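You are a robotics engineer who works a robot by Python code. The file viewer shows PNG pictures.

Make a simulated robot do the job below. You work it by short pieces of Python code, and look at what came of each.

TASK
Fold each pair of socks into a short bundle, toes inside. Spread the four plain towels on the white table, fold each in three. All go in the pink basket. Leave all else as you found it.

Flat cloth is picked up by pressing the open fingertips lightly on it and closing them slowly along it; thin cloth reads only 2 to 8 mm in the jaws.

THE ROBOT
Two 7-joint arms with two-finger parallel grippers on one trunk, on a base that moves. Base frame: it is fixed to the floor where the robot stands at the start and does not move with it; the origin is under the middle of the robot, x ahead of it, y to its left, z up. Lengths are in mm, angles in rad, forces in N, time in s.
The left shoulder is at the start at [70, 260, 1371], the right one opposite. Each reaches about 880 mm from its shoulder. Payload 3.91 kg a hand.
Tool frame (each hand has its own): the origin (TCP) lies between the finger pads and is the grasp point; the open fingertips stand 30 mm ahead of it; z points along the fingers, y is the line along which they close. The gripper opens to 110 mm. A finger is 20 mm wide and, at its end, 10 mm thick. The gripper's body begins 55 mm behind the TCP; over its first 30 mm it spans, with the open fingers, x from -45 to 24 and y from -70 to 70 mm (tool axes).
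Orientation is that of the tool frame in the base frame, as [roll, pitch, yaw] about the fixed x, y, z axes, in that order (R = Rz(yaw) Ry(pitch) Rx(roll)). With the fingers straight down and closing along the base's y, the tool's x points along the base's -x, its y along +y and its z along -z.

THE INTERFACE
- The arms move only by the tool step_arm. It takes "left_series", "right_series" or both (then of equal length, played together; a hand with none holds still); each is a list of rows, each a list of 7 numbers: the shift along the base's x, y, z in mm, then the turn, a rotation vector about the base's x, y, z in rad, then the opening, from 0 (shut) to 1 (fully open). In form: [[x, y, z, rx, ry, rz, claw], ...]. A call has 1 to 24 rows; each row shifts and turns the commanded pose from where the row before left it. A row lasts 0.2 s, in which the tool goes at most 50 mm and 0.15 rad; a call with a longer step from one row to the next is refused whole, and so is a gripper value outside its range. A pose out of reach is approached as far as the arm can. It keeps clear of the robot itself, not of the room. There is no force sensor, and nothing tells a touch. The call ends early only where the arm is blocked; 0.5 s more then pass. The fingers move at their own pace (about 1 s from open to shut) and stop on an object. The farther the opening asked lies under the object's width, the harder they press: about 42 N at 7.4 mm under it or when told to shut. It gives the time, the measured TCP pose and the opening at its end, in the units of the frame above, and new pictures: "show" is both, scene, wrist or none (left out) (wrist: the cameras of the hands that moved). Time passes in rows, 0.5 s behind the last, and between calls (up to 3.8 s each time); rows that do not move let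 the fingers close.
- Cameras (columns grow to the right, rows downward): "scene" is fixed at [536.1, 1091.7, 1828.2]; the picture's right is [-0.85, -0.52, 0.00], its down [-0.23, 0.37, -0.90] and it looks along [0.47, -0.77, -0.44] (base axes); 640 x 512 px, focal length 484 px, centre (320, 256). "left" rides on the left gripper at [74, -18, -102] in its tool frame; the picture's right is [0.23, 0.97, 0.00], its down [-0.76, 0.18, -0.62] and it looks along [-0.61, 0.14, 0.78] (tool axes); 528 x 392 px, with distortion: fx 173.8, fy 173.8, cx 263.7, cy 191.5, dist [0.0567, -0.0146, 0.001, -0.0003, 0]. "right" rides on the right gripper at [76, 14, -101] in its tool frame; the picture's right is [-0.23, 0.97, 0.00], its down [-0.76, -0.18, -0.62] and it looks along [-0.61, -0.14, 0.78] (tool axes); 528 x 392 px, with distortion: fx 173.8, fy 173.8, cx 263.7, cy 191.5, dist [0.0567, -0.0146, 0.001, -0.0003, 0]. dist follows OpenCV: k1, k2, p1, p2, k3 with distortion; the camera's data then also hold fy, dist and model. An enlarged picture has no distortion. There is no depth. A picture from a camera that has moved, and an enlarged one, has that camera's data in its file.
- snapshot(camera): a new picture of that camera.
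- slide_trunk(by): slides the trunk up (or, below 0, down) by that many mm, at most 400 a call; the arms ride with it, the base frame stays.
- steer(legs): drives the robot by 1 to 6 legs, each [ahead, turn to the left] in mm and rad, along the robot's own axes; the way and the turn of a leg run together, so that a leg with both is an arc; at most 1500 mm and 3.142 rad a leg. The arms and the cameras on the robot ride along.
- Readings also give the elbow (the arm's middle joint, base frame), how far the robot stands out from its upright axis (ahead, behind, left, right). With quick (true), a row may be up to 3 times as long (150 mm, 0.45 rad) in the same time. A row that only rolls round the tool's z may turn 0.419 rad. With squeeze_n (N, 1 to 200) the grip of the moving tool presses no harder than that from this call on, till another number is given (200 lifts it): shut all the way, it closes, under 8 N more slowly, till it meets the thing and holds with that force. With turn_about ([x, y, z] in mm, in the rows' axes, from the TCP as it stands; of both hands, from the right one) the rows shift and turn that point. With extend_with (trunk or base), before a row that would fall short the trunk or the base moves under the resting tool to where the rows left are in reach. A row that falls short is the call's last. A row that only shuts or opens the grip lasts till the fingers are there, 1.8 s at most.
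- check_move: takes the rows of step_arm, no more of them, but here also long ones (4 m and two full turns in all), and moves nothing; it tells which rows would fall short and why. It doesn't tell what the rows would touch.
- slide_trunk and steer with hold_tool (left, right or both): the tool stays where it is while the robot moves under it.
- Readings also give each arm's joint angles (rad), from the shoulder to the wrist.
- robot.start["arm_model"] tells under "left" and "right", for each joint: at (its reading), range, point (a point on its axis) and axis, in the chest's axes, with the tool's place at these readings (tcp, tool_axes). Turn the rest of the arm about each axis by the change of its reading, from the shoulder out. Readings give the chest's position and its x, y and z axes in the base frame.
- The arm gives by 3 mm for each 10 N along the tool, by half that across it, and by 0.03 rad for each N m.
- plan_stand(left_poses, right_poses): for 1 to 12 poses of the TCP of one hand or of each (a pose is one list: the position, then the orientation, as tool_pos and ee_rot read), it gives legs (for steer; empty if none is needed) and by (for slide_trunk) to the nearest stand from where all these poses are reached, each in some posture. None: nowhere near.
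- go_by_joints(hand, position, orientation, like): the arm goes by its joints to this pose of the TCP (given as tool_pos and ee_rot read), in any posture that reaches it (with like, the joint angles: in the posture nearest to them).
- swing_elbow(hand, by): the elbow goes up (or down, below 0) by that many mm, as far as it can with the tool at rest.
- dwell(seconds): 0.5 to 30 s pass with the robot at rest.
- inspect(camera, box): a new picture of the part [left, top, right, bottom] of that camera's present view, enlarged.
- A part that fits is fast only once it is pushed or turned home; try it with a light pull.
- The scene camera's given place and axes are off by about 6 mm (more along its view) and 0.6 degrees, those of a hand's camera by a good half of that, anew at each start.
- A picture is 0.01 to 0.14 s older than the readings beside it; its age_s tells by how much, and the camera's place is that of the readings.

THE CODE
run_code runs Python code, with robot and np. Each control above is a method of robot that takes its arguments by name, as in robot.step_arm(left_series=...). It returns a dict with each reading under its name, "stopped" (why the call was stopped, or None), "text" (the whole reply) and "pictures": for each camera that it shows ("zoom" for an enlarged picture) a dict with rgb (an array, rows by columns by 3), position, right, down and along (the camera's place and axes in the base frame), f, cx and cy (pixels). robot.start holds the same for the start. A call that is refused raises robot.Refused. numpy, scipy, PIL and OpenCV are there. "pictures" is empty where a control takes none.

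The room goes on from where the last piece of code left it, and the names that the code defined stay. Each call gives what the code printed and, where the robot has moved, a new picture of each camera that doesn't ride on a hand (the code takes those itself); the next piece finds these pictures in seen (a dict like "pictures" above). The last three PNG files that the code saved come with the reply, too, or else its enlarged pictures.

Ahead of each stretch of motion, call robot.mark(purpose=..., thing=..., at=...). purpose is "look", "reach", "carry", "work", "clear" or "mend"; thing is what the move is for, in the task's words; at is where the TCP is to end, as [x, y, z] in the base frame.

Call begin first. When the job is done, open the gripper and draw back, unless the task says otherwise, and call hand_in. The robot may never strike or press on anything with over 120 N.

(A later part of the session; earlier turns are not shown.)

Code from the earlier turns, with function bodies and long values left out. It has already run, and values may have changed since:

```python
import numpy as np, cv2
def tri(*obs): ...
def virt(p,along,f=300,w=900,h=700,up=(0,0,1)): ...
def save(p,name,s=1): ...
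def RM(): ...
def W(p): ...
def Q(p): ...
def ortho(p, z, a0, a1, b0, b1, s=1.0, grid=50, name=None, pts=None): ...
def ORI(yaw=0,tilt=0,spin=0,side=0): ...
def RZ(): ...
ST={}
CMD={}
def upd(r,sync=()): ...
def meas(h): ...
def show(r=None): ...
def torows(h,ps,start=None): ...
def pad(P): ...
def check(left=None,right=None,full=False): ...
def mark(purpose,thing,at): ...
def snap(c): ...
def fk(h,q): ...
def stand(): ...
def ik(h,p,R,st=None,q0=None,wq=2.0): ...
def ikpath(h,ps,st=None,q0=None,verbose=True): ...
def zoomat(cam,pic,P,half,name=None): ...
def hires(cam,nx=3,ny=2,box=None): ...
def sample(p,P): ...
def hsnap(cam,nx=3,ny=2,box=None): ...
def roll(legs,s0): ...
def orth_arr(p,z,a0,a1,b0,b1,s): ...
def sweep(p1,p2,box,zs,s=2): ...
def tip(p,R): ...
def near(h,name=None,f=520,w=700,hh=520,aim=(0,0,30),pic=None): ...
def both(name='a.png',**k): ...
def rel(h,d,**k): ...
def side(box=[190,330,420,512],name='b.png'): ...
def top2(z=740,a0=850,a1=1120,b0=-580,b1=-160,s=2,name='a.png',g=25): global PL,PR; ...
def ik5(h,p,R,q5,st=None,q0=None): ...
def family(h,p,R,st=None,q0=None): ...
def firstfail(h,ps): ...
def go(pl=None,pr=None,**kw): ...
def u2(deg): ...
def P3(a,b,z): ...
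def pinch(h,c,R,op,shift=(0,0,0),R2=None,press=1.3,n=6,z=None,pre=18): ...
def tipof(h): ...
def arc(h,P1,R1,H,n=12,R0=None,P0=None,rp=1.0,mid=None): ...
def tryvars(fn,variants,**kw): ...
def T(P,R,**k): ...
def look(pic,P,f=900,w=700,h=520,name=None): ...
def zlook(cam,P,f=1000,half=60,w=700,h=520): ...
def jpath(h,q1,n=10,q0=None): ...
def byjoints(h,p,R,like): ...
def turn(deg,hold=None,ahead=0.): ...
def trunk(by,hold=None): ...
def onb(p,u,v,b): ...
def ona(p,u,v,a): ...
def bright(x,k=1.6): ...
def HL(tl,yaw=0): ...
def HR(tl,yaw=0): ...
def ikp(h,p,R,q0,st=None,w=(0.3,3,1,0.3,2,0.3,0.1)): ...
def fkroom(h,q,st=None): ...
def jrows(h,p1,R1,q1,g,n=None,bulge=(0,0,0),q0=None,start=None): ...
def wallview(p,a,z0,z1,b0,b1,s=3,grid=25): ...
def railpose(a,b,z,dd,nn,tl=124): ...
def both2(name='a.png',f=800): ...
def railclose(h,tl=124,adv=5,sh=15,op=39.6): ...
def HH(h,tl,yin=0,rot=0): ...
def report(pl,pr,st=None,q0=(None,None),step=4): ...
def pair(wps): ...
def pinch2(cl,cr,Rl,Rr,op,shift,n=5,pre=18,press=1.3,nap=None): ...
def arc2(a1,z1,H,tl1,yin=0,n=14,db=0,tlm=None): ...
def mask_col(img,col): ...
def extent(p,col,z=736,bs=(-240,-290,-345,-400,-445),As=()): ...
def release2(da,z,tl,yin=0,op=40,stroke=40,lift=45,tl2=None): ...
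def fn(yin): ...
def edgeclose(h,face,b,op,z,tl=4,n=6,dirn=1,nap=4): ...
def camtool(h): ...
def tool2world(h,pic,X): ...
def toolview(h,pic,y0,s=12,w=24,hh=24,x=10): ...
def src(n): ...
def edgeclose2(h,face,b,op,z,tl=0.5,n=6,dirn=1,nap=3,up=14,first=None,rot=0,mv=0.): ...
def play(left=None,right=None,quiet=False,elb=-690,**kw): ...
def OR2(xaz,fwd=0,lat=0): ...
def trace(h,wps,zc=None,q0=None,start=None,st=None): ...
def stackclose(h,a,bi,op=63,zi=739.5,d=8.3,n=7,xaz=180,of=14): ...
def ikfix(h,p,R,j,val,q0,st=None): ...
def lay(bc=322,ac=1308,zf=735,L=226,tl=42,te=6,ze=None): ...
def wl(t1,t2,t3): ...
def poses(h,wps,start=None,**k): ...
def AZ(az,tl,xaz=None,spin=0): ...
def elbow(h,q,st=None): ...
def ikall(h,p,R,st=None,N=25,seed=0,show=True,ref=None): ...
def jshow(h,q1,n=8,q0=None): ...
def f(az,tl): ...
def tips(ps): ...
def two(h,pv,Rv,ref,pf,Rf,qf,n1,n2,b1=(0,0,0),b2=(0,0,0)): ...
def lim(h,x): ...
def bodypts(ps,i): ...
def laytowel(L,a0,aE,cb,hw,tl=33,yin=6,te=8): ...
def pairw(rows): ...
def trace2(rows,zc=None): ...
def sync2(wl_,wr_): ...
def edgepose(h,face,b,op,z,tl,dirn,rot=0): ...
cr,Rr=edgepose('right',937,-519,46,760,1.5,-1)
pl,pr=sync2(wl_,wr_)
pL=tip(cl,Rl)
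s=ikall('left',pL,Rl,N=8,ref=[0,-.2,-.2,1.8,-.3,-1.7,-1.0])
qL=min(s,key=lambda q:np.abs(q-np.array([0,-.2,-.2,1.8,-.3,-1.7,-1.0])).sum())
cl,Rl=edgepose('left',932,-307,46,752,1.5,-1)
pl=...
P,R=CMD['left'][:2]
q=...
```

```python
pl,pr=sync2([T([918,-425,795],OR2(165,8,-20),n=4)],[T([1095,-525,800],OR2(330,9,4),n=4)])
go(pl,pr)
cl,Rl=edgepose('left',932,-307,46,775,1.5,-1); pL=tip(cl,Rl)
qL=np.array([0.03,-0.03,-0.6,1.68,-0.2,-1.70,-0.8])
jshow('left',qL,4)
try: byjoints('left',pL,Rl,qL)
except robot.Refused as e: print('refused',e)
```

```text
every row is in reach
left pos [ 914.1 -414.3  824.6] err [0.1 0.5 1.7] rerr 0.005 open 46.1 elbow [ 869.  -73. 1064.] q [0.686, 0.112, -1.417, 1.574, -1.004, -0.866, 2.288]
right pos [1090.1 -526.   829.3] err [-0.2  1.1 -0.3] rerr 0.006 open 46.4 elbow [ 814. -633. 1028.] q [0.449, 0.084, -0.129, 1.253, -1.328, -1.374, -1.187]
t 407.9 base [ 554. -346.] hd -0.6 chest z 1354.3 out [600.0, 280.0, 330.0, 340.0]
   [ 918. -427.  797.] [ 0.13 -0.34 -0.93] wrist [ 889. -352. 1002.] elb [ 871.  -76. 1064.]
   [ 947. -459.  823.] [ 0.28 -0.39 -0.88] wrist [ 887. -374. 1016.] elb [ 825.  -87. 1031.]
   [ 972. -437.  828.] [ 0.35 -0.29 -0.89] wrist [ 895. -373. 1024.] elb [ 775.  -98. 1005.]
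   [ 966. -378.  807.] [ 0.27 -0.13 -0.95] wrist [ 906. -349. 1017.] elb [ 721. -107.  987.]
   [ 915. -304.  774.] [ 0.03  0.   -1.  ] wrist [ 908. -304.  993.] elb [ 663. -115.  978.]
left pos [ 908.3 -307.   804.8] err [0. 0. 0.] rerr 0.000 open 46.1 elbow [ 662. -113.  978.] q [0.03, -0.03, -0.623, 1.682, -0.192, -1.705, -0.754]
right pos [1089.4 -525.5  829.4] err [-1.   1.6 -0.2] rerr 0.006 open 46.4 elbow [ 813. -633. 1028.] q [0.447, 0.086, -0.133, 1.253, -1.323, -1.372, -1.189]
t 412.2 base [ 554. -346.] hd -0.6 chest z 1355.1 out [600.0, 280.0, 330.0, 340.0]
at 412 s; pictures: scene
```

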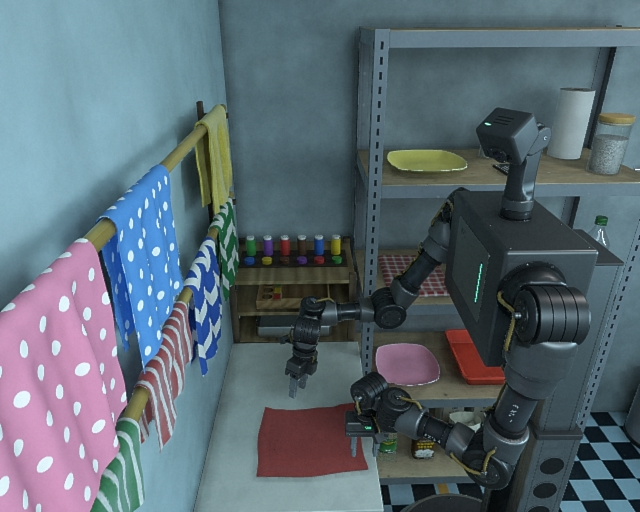

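```python
cl,Rl=edgepose('left',932,-307,46,750,1.5,-1); cr,Rr=edgepose('right',937,-519,46,750,1.5,-1)
pr=poses('right',[T(cr,Rr,g=46/110,n=8)]); pl=poses('left',[dict(n=len(pr)-3),T(cl,Rl,n=3)])
go(pl,pr)
both2('b.png',f=600); top2(z=735.5,a0=860,a1=1000,b0=-570,b1=-260,s=3)
```

```text
every row is in reach
left pos [ 907.9 -307.3  779.1] err [-0.3 -0.3 -0.3] rerr 0.005 open 46.1 elbow [ 662. -110.  978.] q [0.033, -0.019, -0.632, 1.604, -0.192, -1.616, -0.744]
right pos [ 911.8 -517.7  779.2] err [-1.4  1.3 -0.2] rerr 0.009 open 46.4 elbow [ 626. -585.  976.] q [-0.072, -0.049, -0.028, 1.717, -0.925, -1.637, -0.625]
t 414.3 base [ 554. -346.] hd -0.6 chest z 1355.2 out [410.0, 280.0, 330.0, 320.0]
at 414 s; pictures: scene, b.png, a.png
```

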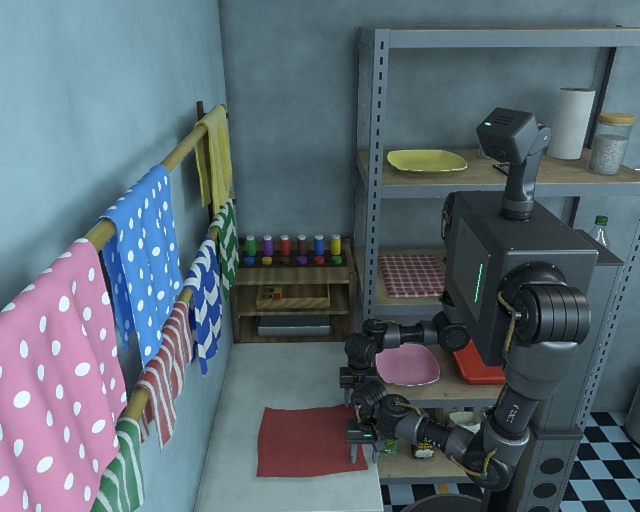

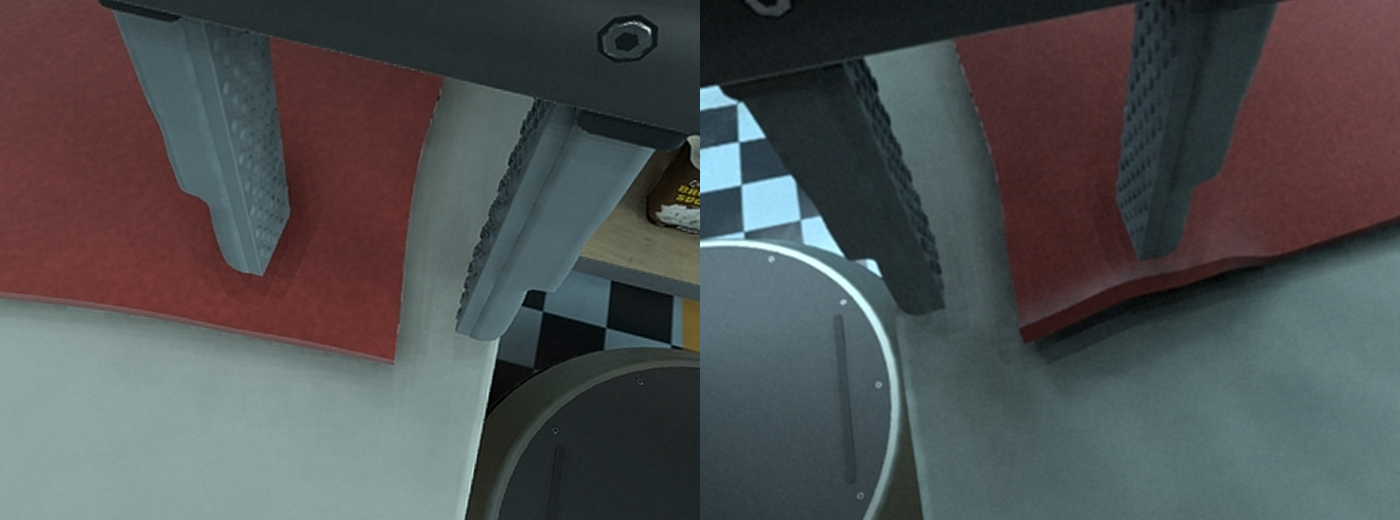

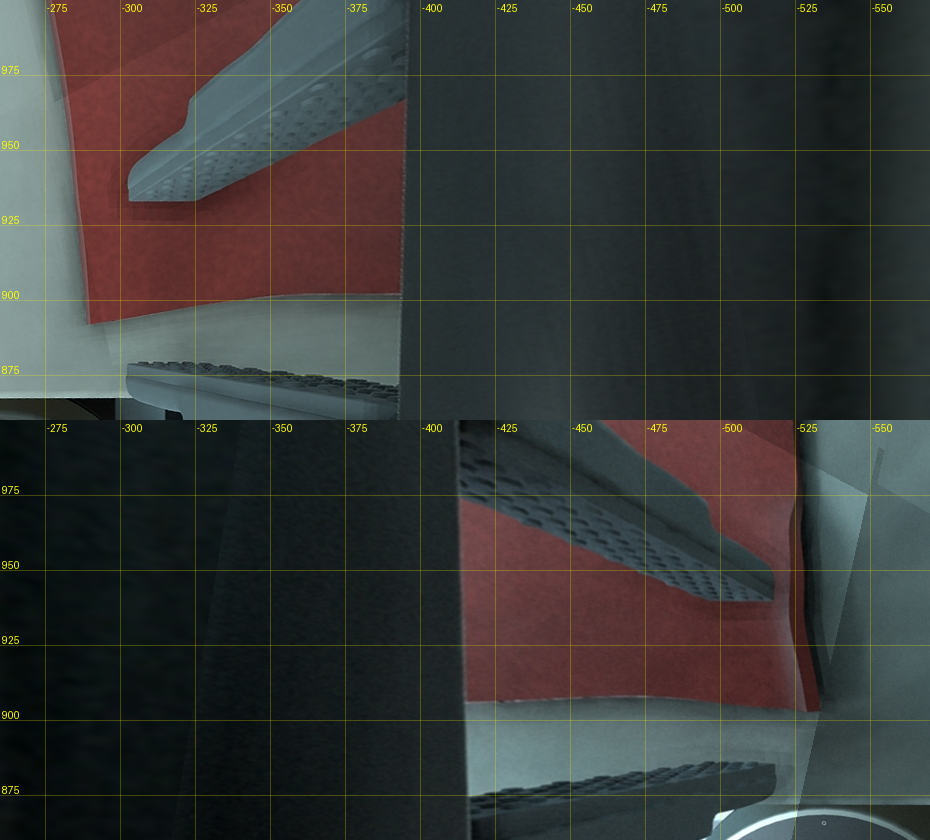

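```python
def edgedown(h,face,b,op,z,tl,dirn,n=6,rot=0):
    return edgeclose2(h,face,b,op,z,tl=tl,n=n,dirn=dirn,nap=1,up=7,rot=rot)
pl=edgedown('left',933,-307,46,733.7,1.0,-1); pr=edgedown('right',938,-518,46,733.7,1.0,-1)
go(pl,pr); both2('b.png',f=700)
```

```text
every row is in reach
left pos [ 930.3 -307.   764.4] err [-0.2 -0.   0.7] rerr 0.004 open 4.2 elbow [ 681. -120.  982.] q [0.082, -0.049, -0.59, 1.489, -0.204, -1.569, -0.771]
right pos [ 934.4 -516.9  763.7] err [-1.1  1.1  0. ] rerr 0.007 open 4.5 elbow [ 655. -600.  977.] q [0.003, -0.005, -0.082, 1.593, -0.895, -1.576, -0.593]
t 417.4 base [ 554. -346.] hd -0.6 chest z 1355.2 out [440.0, 280.0, 320.0, 320.0]
at 417 s; pictures: scene, b.png
```

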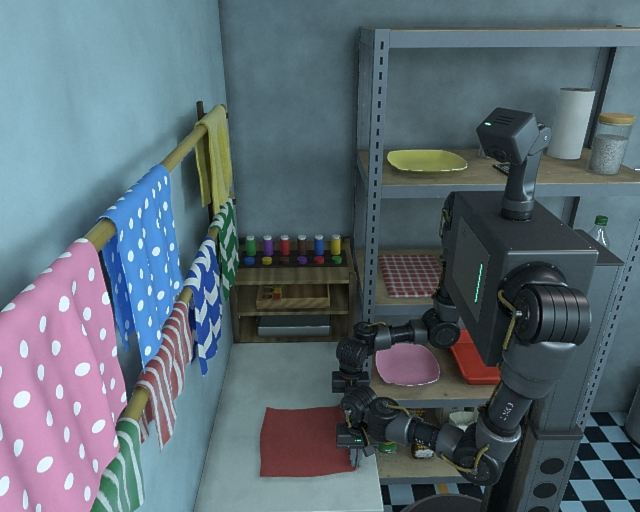

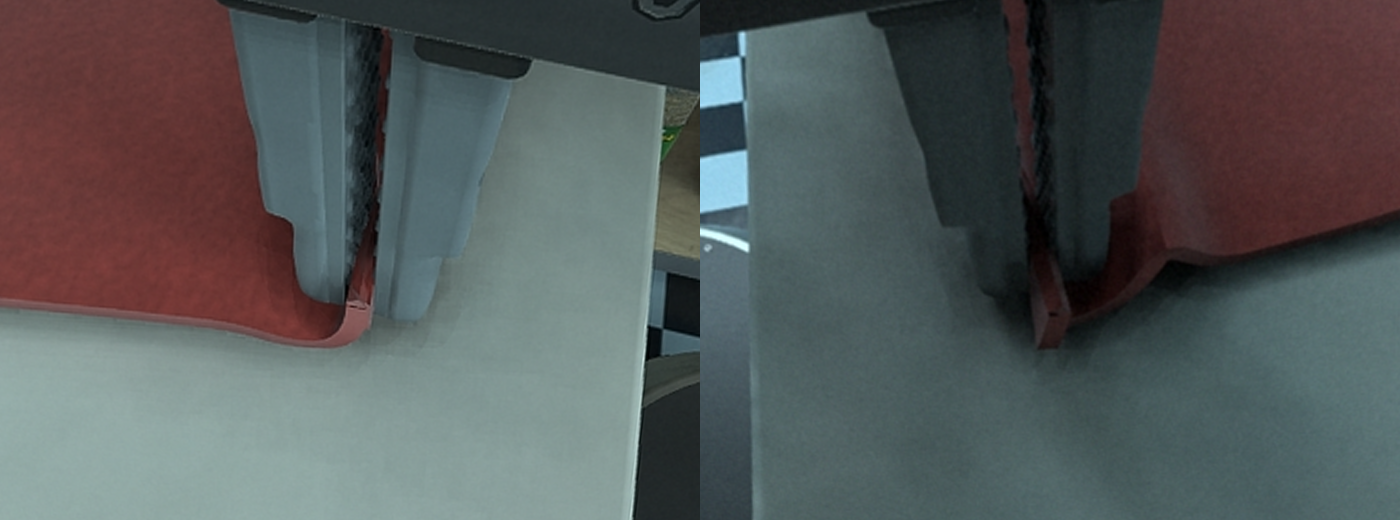

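```python
S1=robot.inspect(camera='scene',box=[220,370,400,512])['pictures']['zoom']
extent(S1,'red',735,bs=(-295,-350,-405,-460,-515),As=(1000,1050,1100,1150,1180))
```

```text
b -295 a 926 1184; b -350 a 940 1187; b -405 a 974 1194; b -460 a 972 1192; b -515 a 949 1187; a 1000 b -283 -534; a 1050 b -277 -529; a 1100 b -278 -525; a 1150 b -279 -528; a 1180 b -280 -537;
at 417 s; pictures: 1372_zoom.png
```

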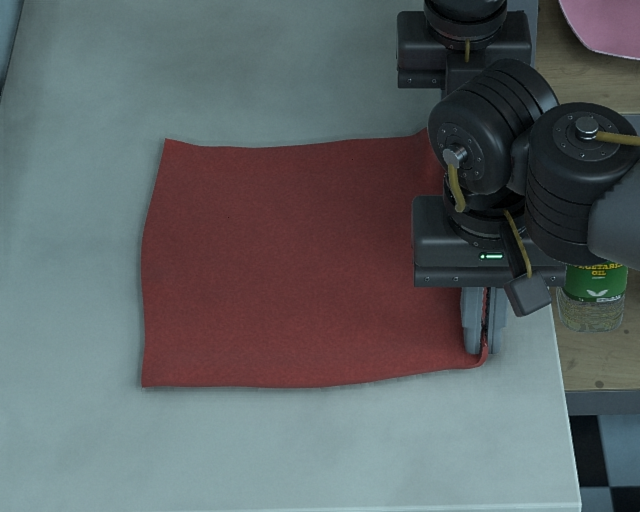

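```python
mark('work','red towel',[1064,-398,775])
hw=105.5
def f(t0,te):
    return pair([(934,-412,hw,758,t0*0.6,0,2),(953,-410,hw,788,t0,0,1),(984,-406,hw,802,t0*0.7,0,1),(1018,-402,hw,796,t0*0.2,0,1),(1045,-399,hw,772,te*0.6,0,2),(1059,-397,hw,745,te,0,2)])
tryvars(f,[(5,-8),(8,-5),(10,0)])
top2(z=738,a0=950,a1=1230,b0=-560,b1=-240,s=2.2); both2('b.png',f=500); side(box=[220,370,400,512],name='c.png')
```

```text
variant (5, -8)
left pos [1063.3 -291.2  774.5] err [ 0.1  0.3 -0.2] rerr 0.008 open 3.8 elbow [ 935. -172. 1155.] q [1.007, -0.148, -1.662, 0.457, -1.176, -0.157, 0.602]
right pos [1063.6 -502.   775.7] err [0.4 0.5 1. ] rerr 0.010 open 4.2 elbow [ 811. -580. 1026.] q [0.438, -0.061, -0.068, 1.016, -0.759, -1.592, -0.726]
t 421.5 base [ 554. -346.] hd -0.6 chest z 1354.7 out [610.0, 280.0, 330.0, 320.0]
at 422 s; pictures: scene, a.png, b.png, c.png
```

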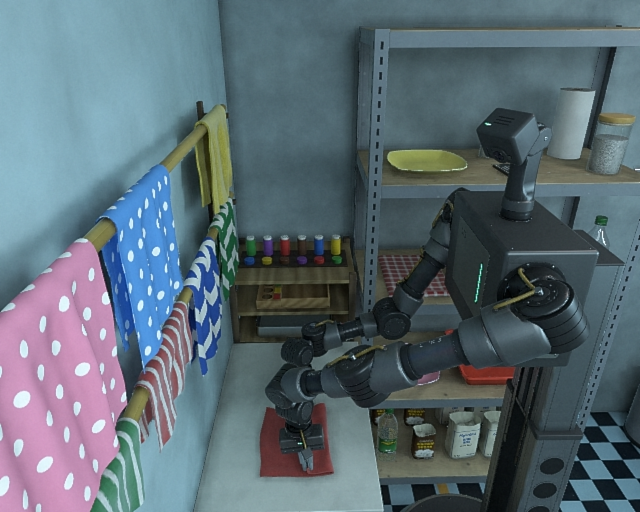

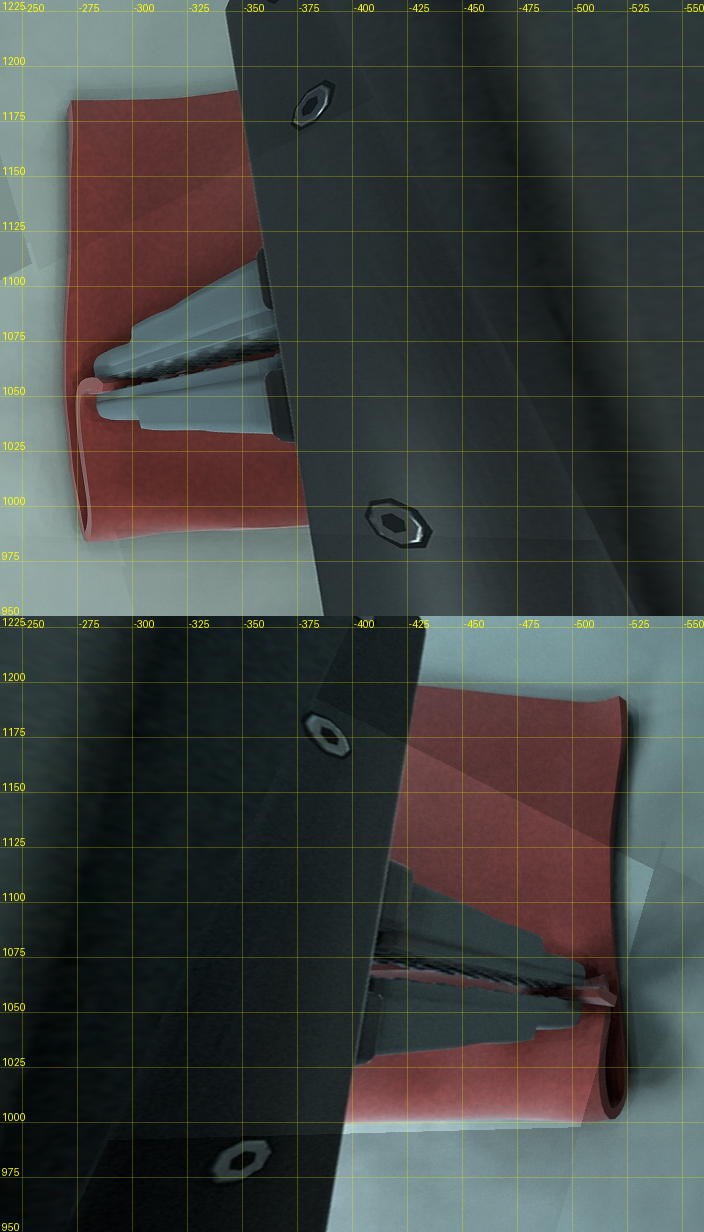

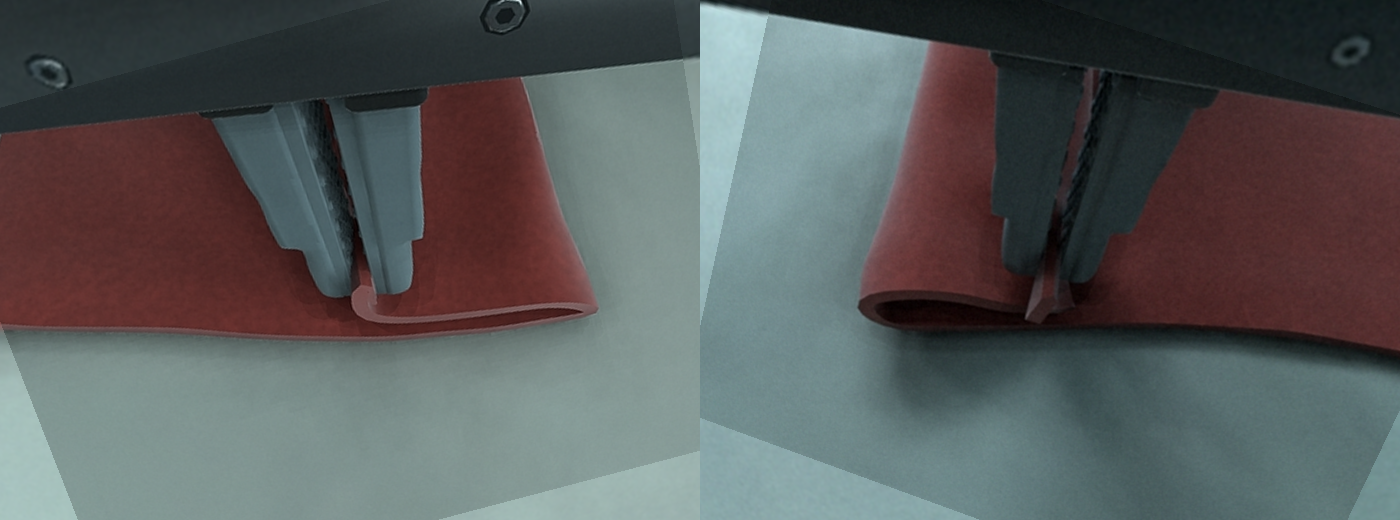

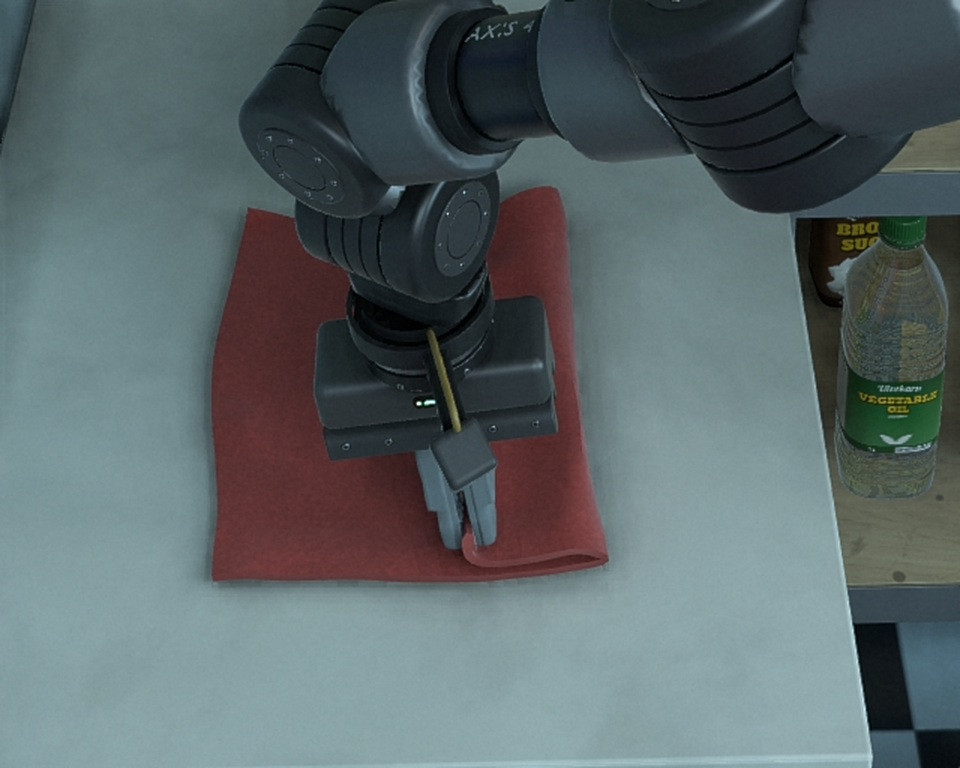

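```python
mark('reach','red towel',[1178,-397,764])
hw=105.5
pl,pr=pair([(1064,-397,hw,745,-8,0,1,dict(g=0.15)),(1075,-397,hw,745,-8,0,2,dict(g=0.3)),(1094,-397,hw,752,-5,0,2,dict(g=0.41)),(1112,-397,hw,800,0,0,2),(1125,-397,hw,850,3,0,2)])
go(pl,pr)
trunk(-85)
top2(z=737,a0=950,a1=1230,b0=-560,b1=-240,s=2.2); side(box=[220,370,400,512],name='c.png')
```

```text
every row is in reach
left pos [1123.9 -290.6  880.1] err [0.5 0.9 0.1] rerr 0.005 open 45.1 elbow [ 984. -115. 1236.] q [1.274, 0.003, -1.833, 0.979, -1.159, -0.15, 1.0]
right pos [1122.7 -501.4  879. ] err [-0.8  1.1 -1. ] rerr 0.007 open 45.4 elbow [ 824. -559. 1036.] q [0.482, -0.127, 0.037, 1.285, -0.77, -1.759, -0.794]
t 424.0 base [ 554. -346.] hd -0.6 chest z 1354.5 out [620.0, 280.0, 320.0, 320.0]
left pos [1123.5 -290.9  795.4] err [0. 0. 0.] rerr 0.000 open 45.1 elbow [ 985. -115. 1154.] q [1.281, 0.002, -1.855, 0.983, -1.147, -0.133, 1.012]
right pos [1122.2 -501.5  794.9] err [0. 0. 0.] rerr 0.000 open 45.4 elbow [ 824. -558.  952.] q [0.482, -0.129, 0.038, 1.285, -0.777, -1.759, -0.787]
t 425.6 base [ 554. -346.] hd -0.6 chest z 1270.3 out [620.0, 280.0, 320.0, 320.0]
at 426 s; pictures: scene, a.png, c.png
```

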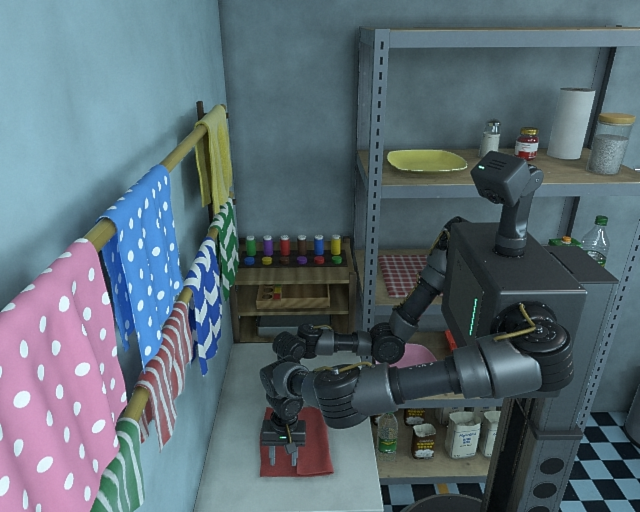

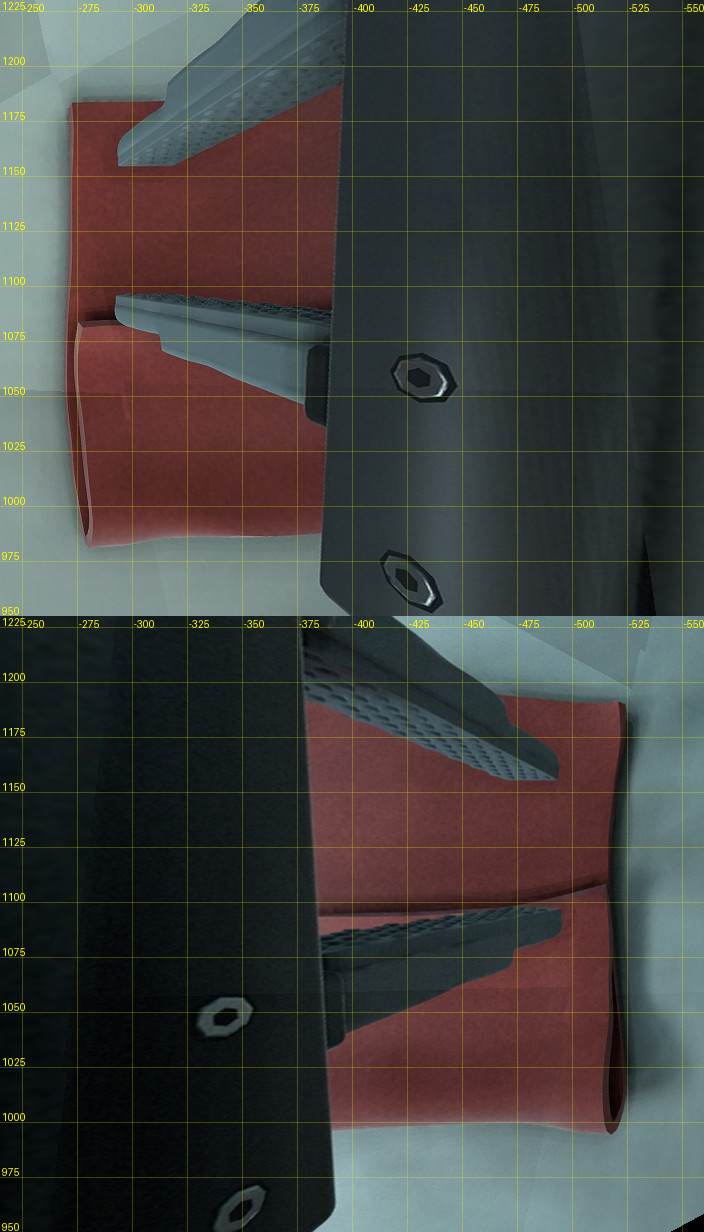

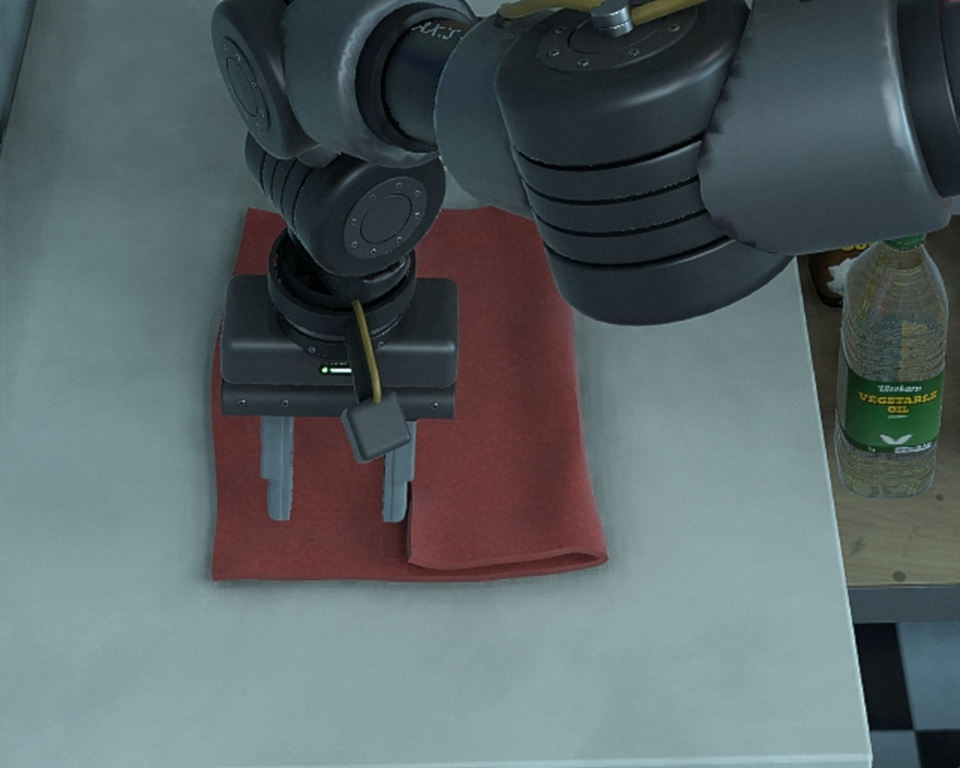

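```python
pl=edgeclose2('left',1156,-291,46,733.7,tl=-1.0,up=12,nap=2)
pr=edgeclose2('right',1158,-504,46,733.7,tl=-1.0,up=12,nap=2)
go(pl,pr); both2('b.png',f=700)
top2(z=737,a0=950,a1=1230,b0=-560,b1=-240,s=2.2)
```

```text
every row is in reach
left pos [1159.8 -291.8  764. ] err [ 1.2 -0.8  0.3] rerr 0.007 open 2.9 elbow [ 919. -155. 1040.] q [0.831, -0.155, -0.347, 0.571, -0.82, -1.347, -0.419]
right pos [1161.9 -504.2  764.1] err [ 1.3 -0.2  0.4] rerr 0.003 open 3.8 elbow [ 879. -581.  991.] q [0.661, -0.061, -0.077, 0.888, -0.679, -1.566, -0.796]
t 430.4 base [ 554. -346.] hd -0.6 chest z 1269.7 out [670.0, 280.0, 320.0, 320.0]
at 430 s; pictures: scene, b.png, a.png
```

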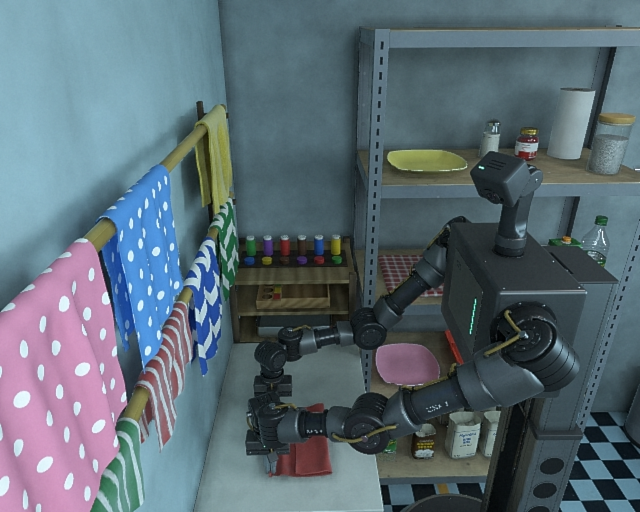

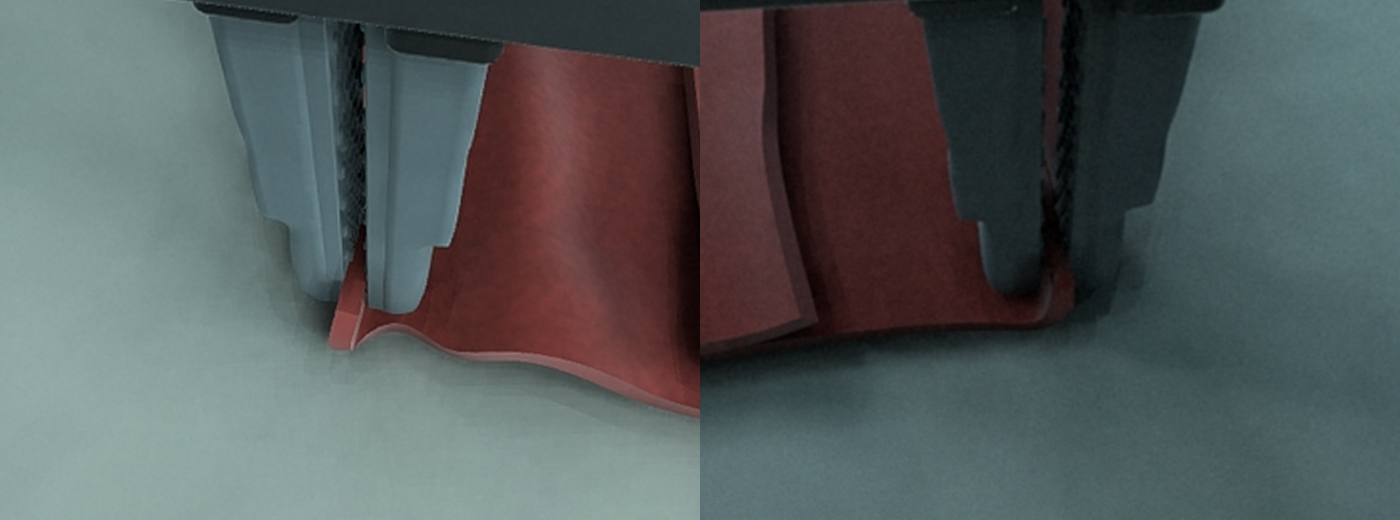

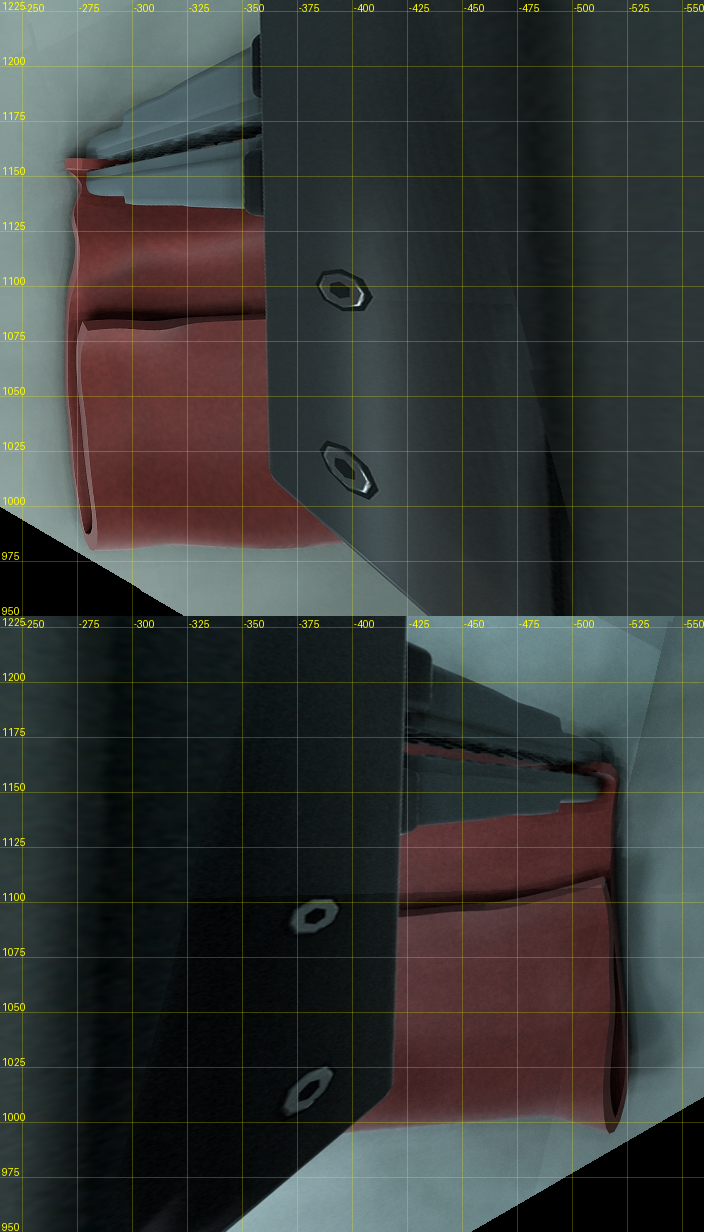

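```python
mark('work','red towel',[1035,-397,779])
def farfold(h,b,G,aE,te=16,zE=750,db=0):
    a0=tipof(h)[0]; r=(a0-aE)/2; c=(a0+aE)/2; w=[]
    for ang,tf,n in((22,0.1,2),(52,0.35,1),(85,0.6,1),(118,0.85,1),(148,1,2)):
        w.append(T([c+r*np.cos(np.radians(ang)),b+db*ang/180,736+(zE-736)*ang/180+(r*0.92)*np.sin(np.radians(ang))],HH(h,te*tf),n=n))
    w.append(T([aE,b+db,zE],HH(h,te),n=2)); return w
def f(te): return sync2(farfold('left',-291,1098,1026,te,db=-3),farfold('right',-504,1110,1054,te))
report(*f(18))
tryvars(f,[(18,),(22,)])
top2(z=741,a0=950,a1=1150,b0=-560,b1=-240,s=2.8); both2('b.png',f=500); side(box=[260,390,380,500],name='c.png')
```

```text
left maxerr 0.0 elbow b -190.0 -117.0 q2min -0.27 |q5|max 1.23 q6min -1.85 end [ 0.27 -0.05 -0.43  1.61 -1.19 -1.64  0.05] [ 756. -117.  914.]
right maxerr 0.0 elbow b -606.0 -552.0 q2min -0.15 |q5|max 0.85 q6min -1.78 end [ 0.18  0.01 -0.17  1.71 -0.82 -1.58 -0.59] [ 718. -606.  903.]
variant (18,)
left pos [1016.9 -294.6  777.7] err [ 0.2 -0.6 -0.8] rerr 0.009 open 2.6 elbow [736. -90. 907.] q [0.23, 0.035, -0.632, 1.693, -0.363, -1.616, -0.569]
right pos [1045.3 -504.1  778.5] err [ 0.6 -0.1 -0. ] rerr 0.008 open 3.8 elbow [ 719. -601.  903.] q [0.178, 0.0, -0.136, 1.71, -0.867, -1.585, -0.571]
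t 434.2 base [ 554. -346.] hd -0.6 chest z 1270.0 out [530.0, 280.0, 330.0, 320.0]
at 434 s; pictures: scene, a.png, b.png, c.png
```

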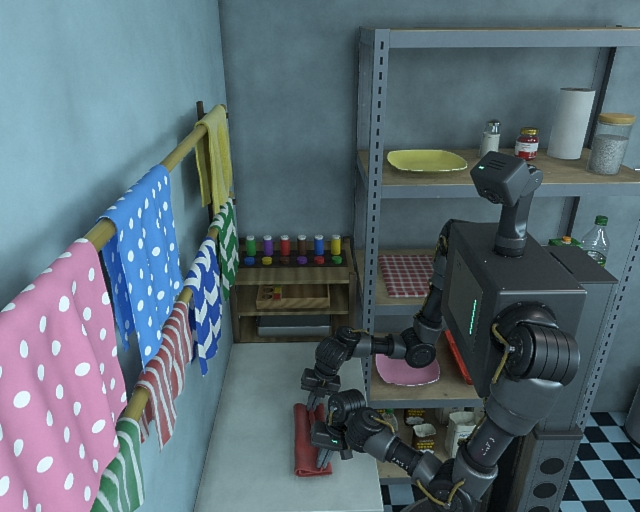

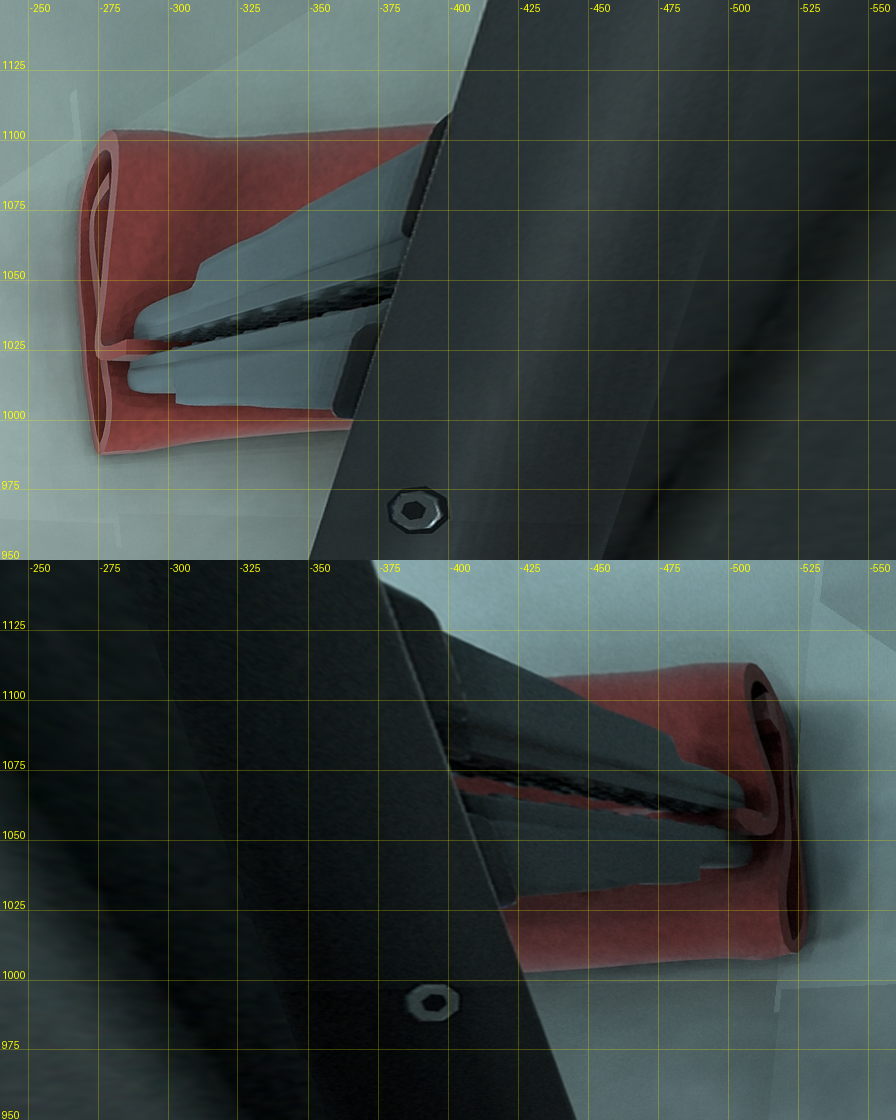

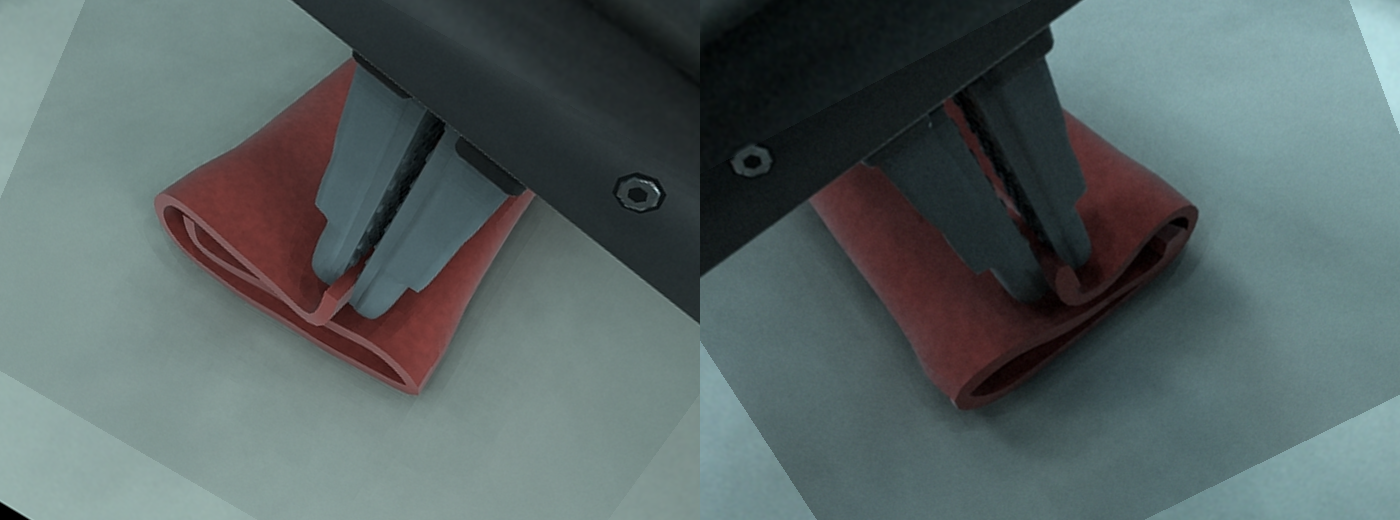

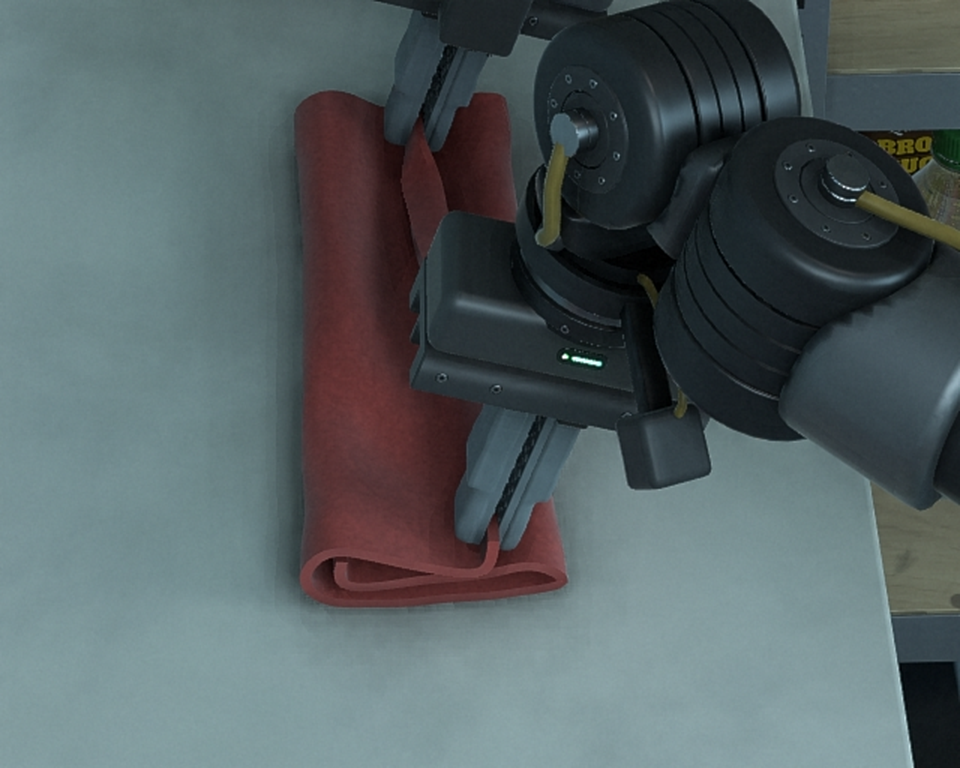

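```python
def relfar(h,stroke=32,tl=18):
    a,b,z=tipof(h)
    return [T([a-4,b,z],HH(h,tl),g=0.15,n=1),T([a-14,b,z+2],HH(h,tl),g=0.32,n=2),T([a-stroke-8,b,z+4],HH(h,tl-3),n=2),T([a-stroke-6,b,z+30],HH(h,tl-2),n=1),T([1020,b,812],HH(h,tl),n=2)]
mark('clear','red towel',[1010,-397,840])
pl,pr=sync2(relfar('left',22),relfar('right',34)); report(pl,pr); go(pl,pr)
top2(z=743,a0=950,a1=1150,b0=-560,b1=-240,s=2.8); both2('b.png',f=500); side(box=[260,390,380,500],name='c.png')
```

```text
left maxerr 0.0 elbow b -115.0 -83.0 q2min -0.03 |q5|max 0.36 q6min -1.81 end [ 0.21 -0.03 -0.55  1.87 -0.36 -1.81 -0.67] [ 730. -115.  906.]
right maxerr 0.0 elbow b -605.0 -526.0 q2min -0.22 |q5|max 0.89 q6min -1.83 end [ 0.09 -0.22  0.06  1.98 -0.86 -1.83 -0.84] [ 687. -526.  905.]
every row is in reach
left pos [1010.7 -294.   840.2] err [ 0.  -0.  -0.3] rerr 0.006 open 35.8 elbow [ 728. -117.  906.] q [0.208, -0.044, -0.536, 1.864, -0.372, -1.812, -0.674]
right pos [1011.1 -504.3  840.5] err [ 0.4 -0.3 -0. ] rerr 0.005 open 34.9 elbow [ 684. -544.  900.] q [0.08, -0.161, -0.021, 1.993, -0.691, -1.817, -0.92]
t 436.3 base [ 554. -346.] hd -0.6 chest z 1270.0 out [490.0, 280.0, 320.0, 320.0]
at 436 s; pictures: scene, a.png, b.png, c.png
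```

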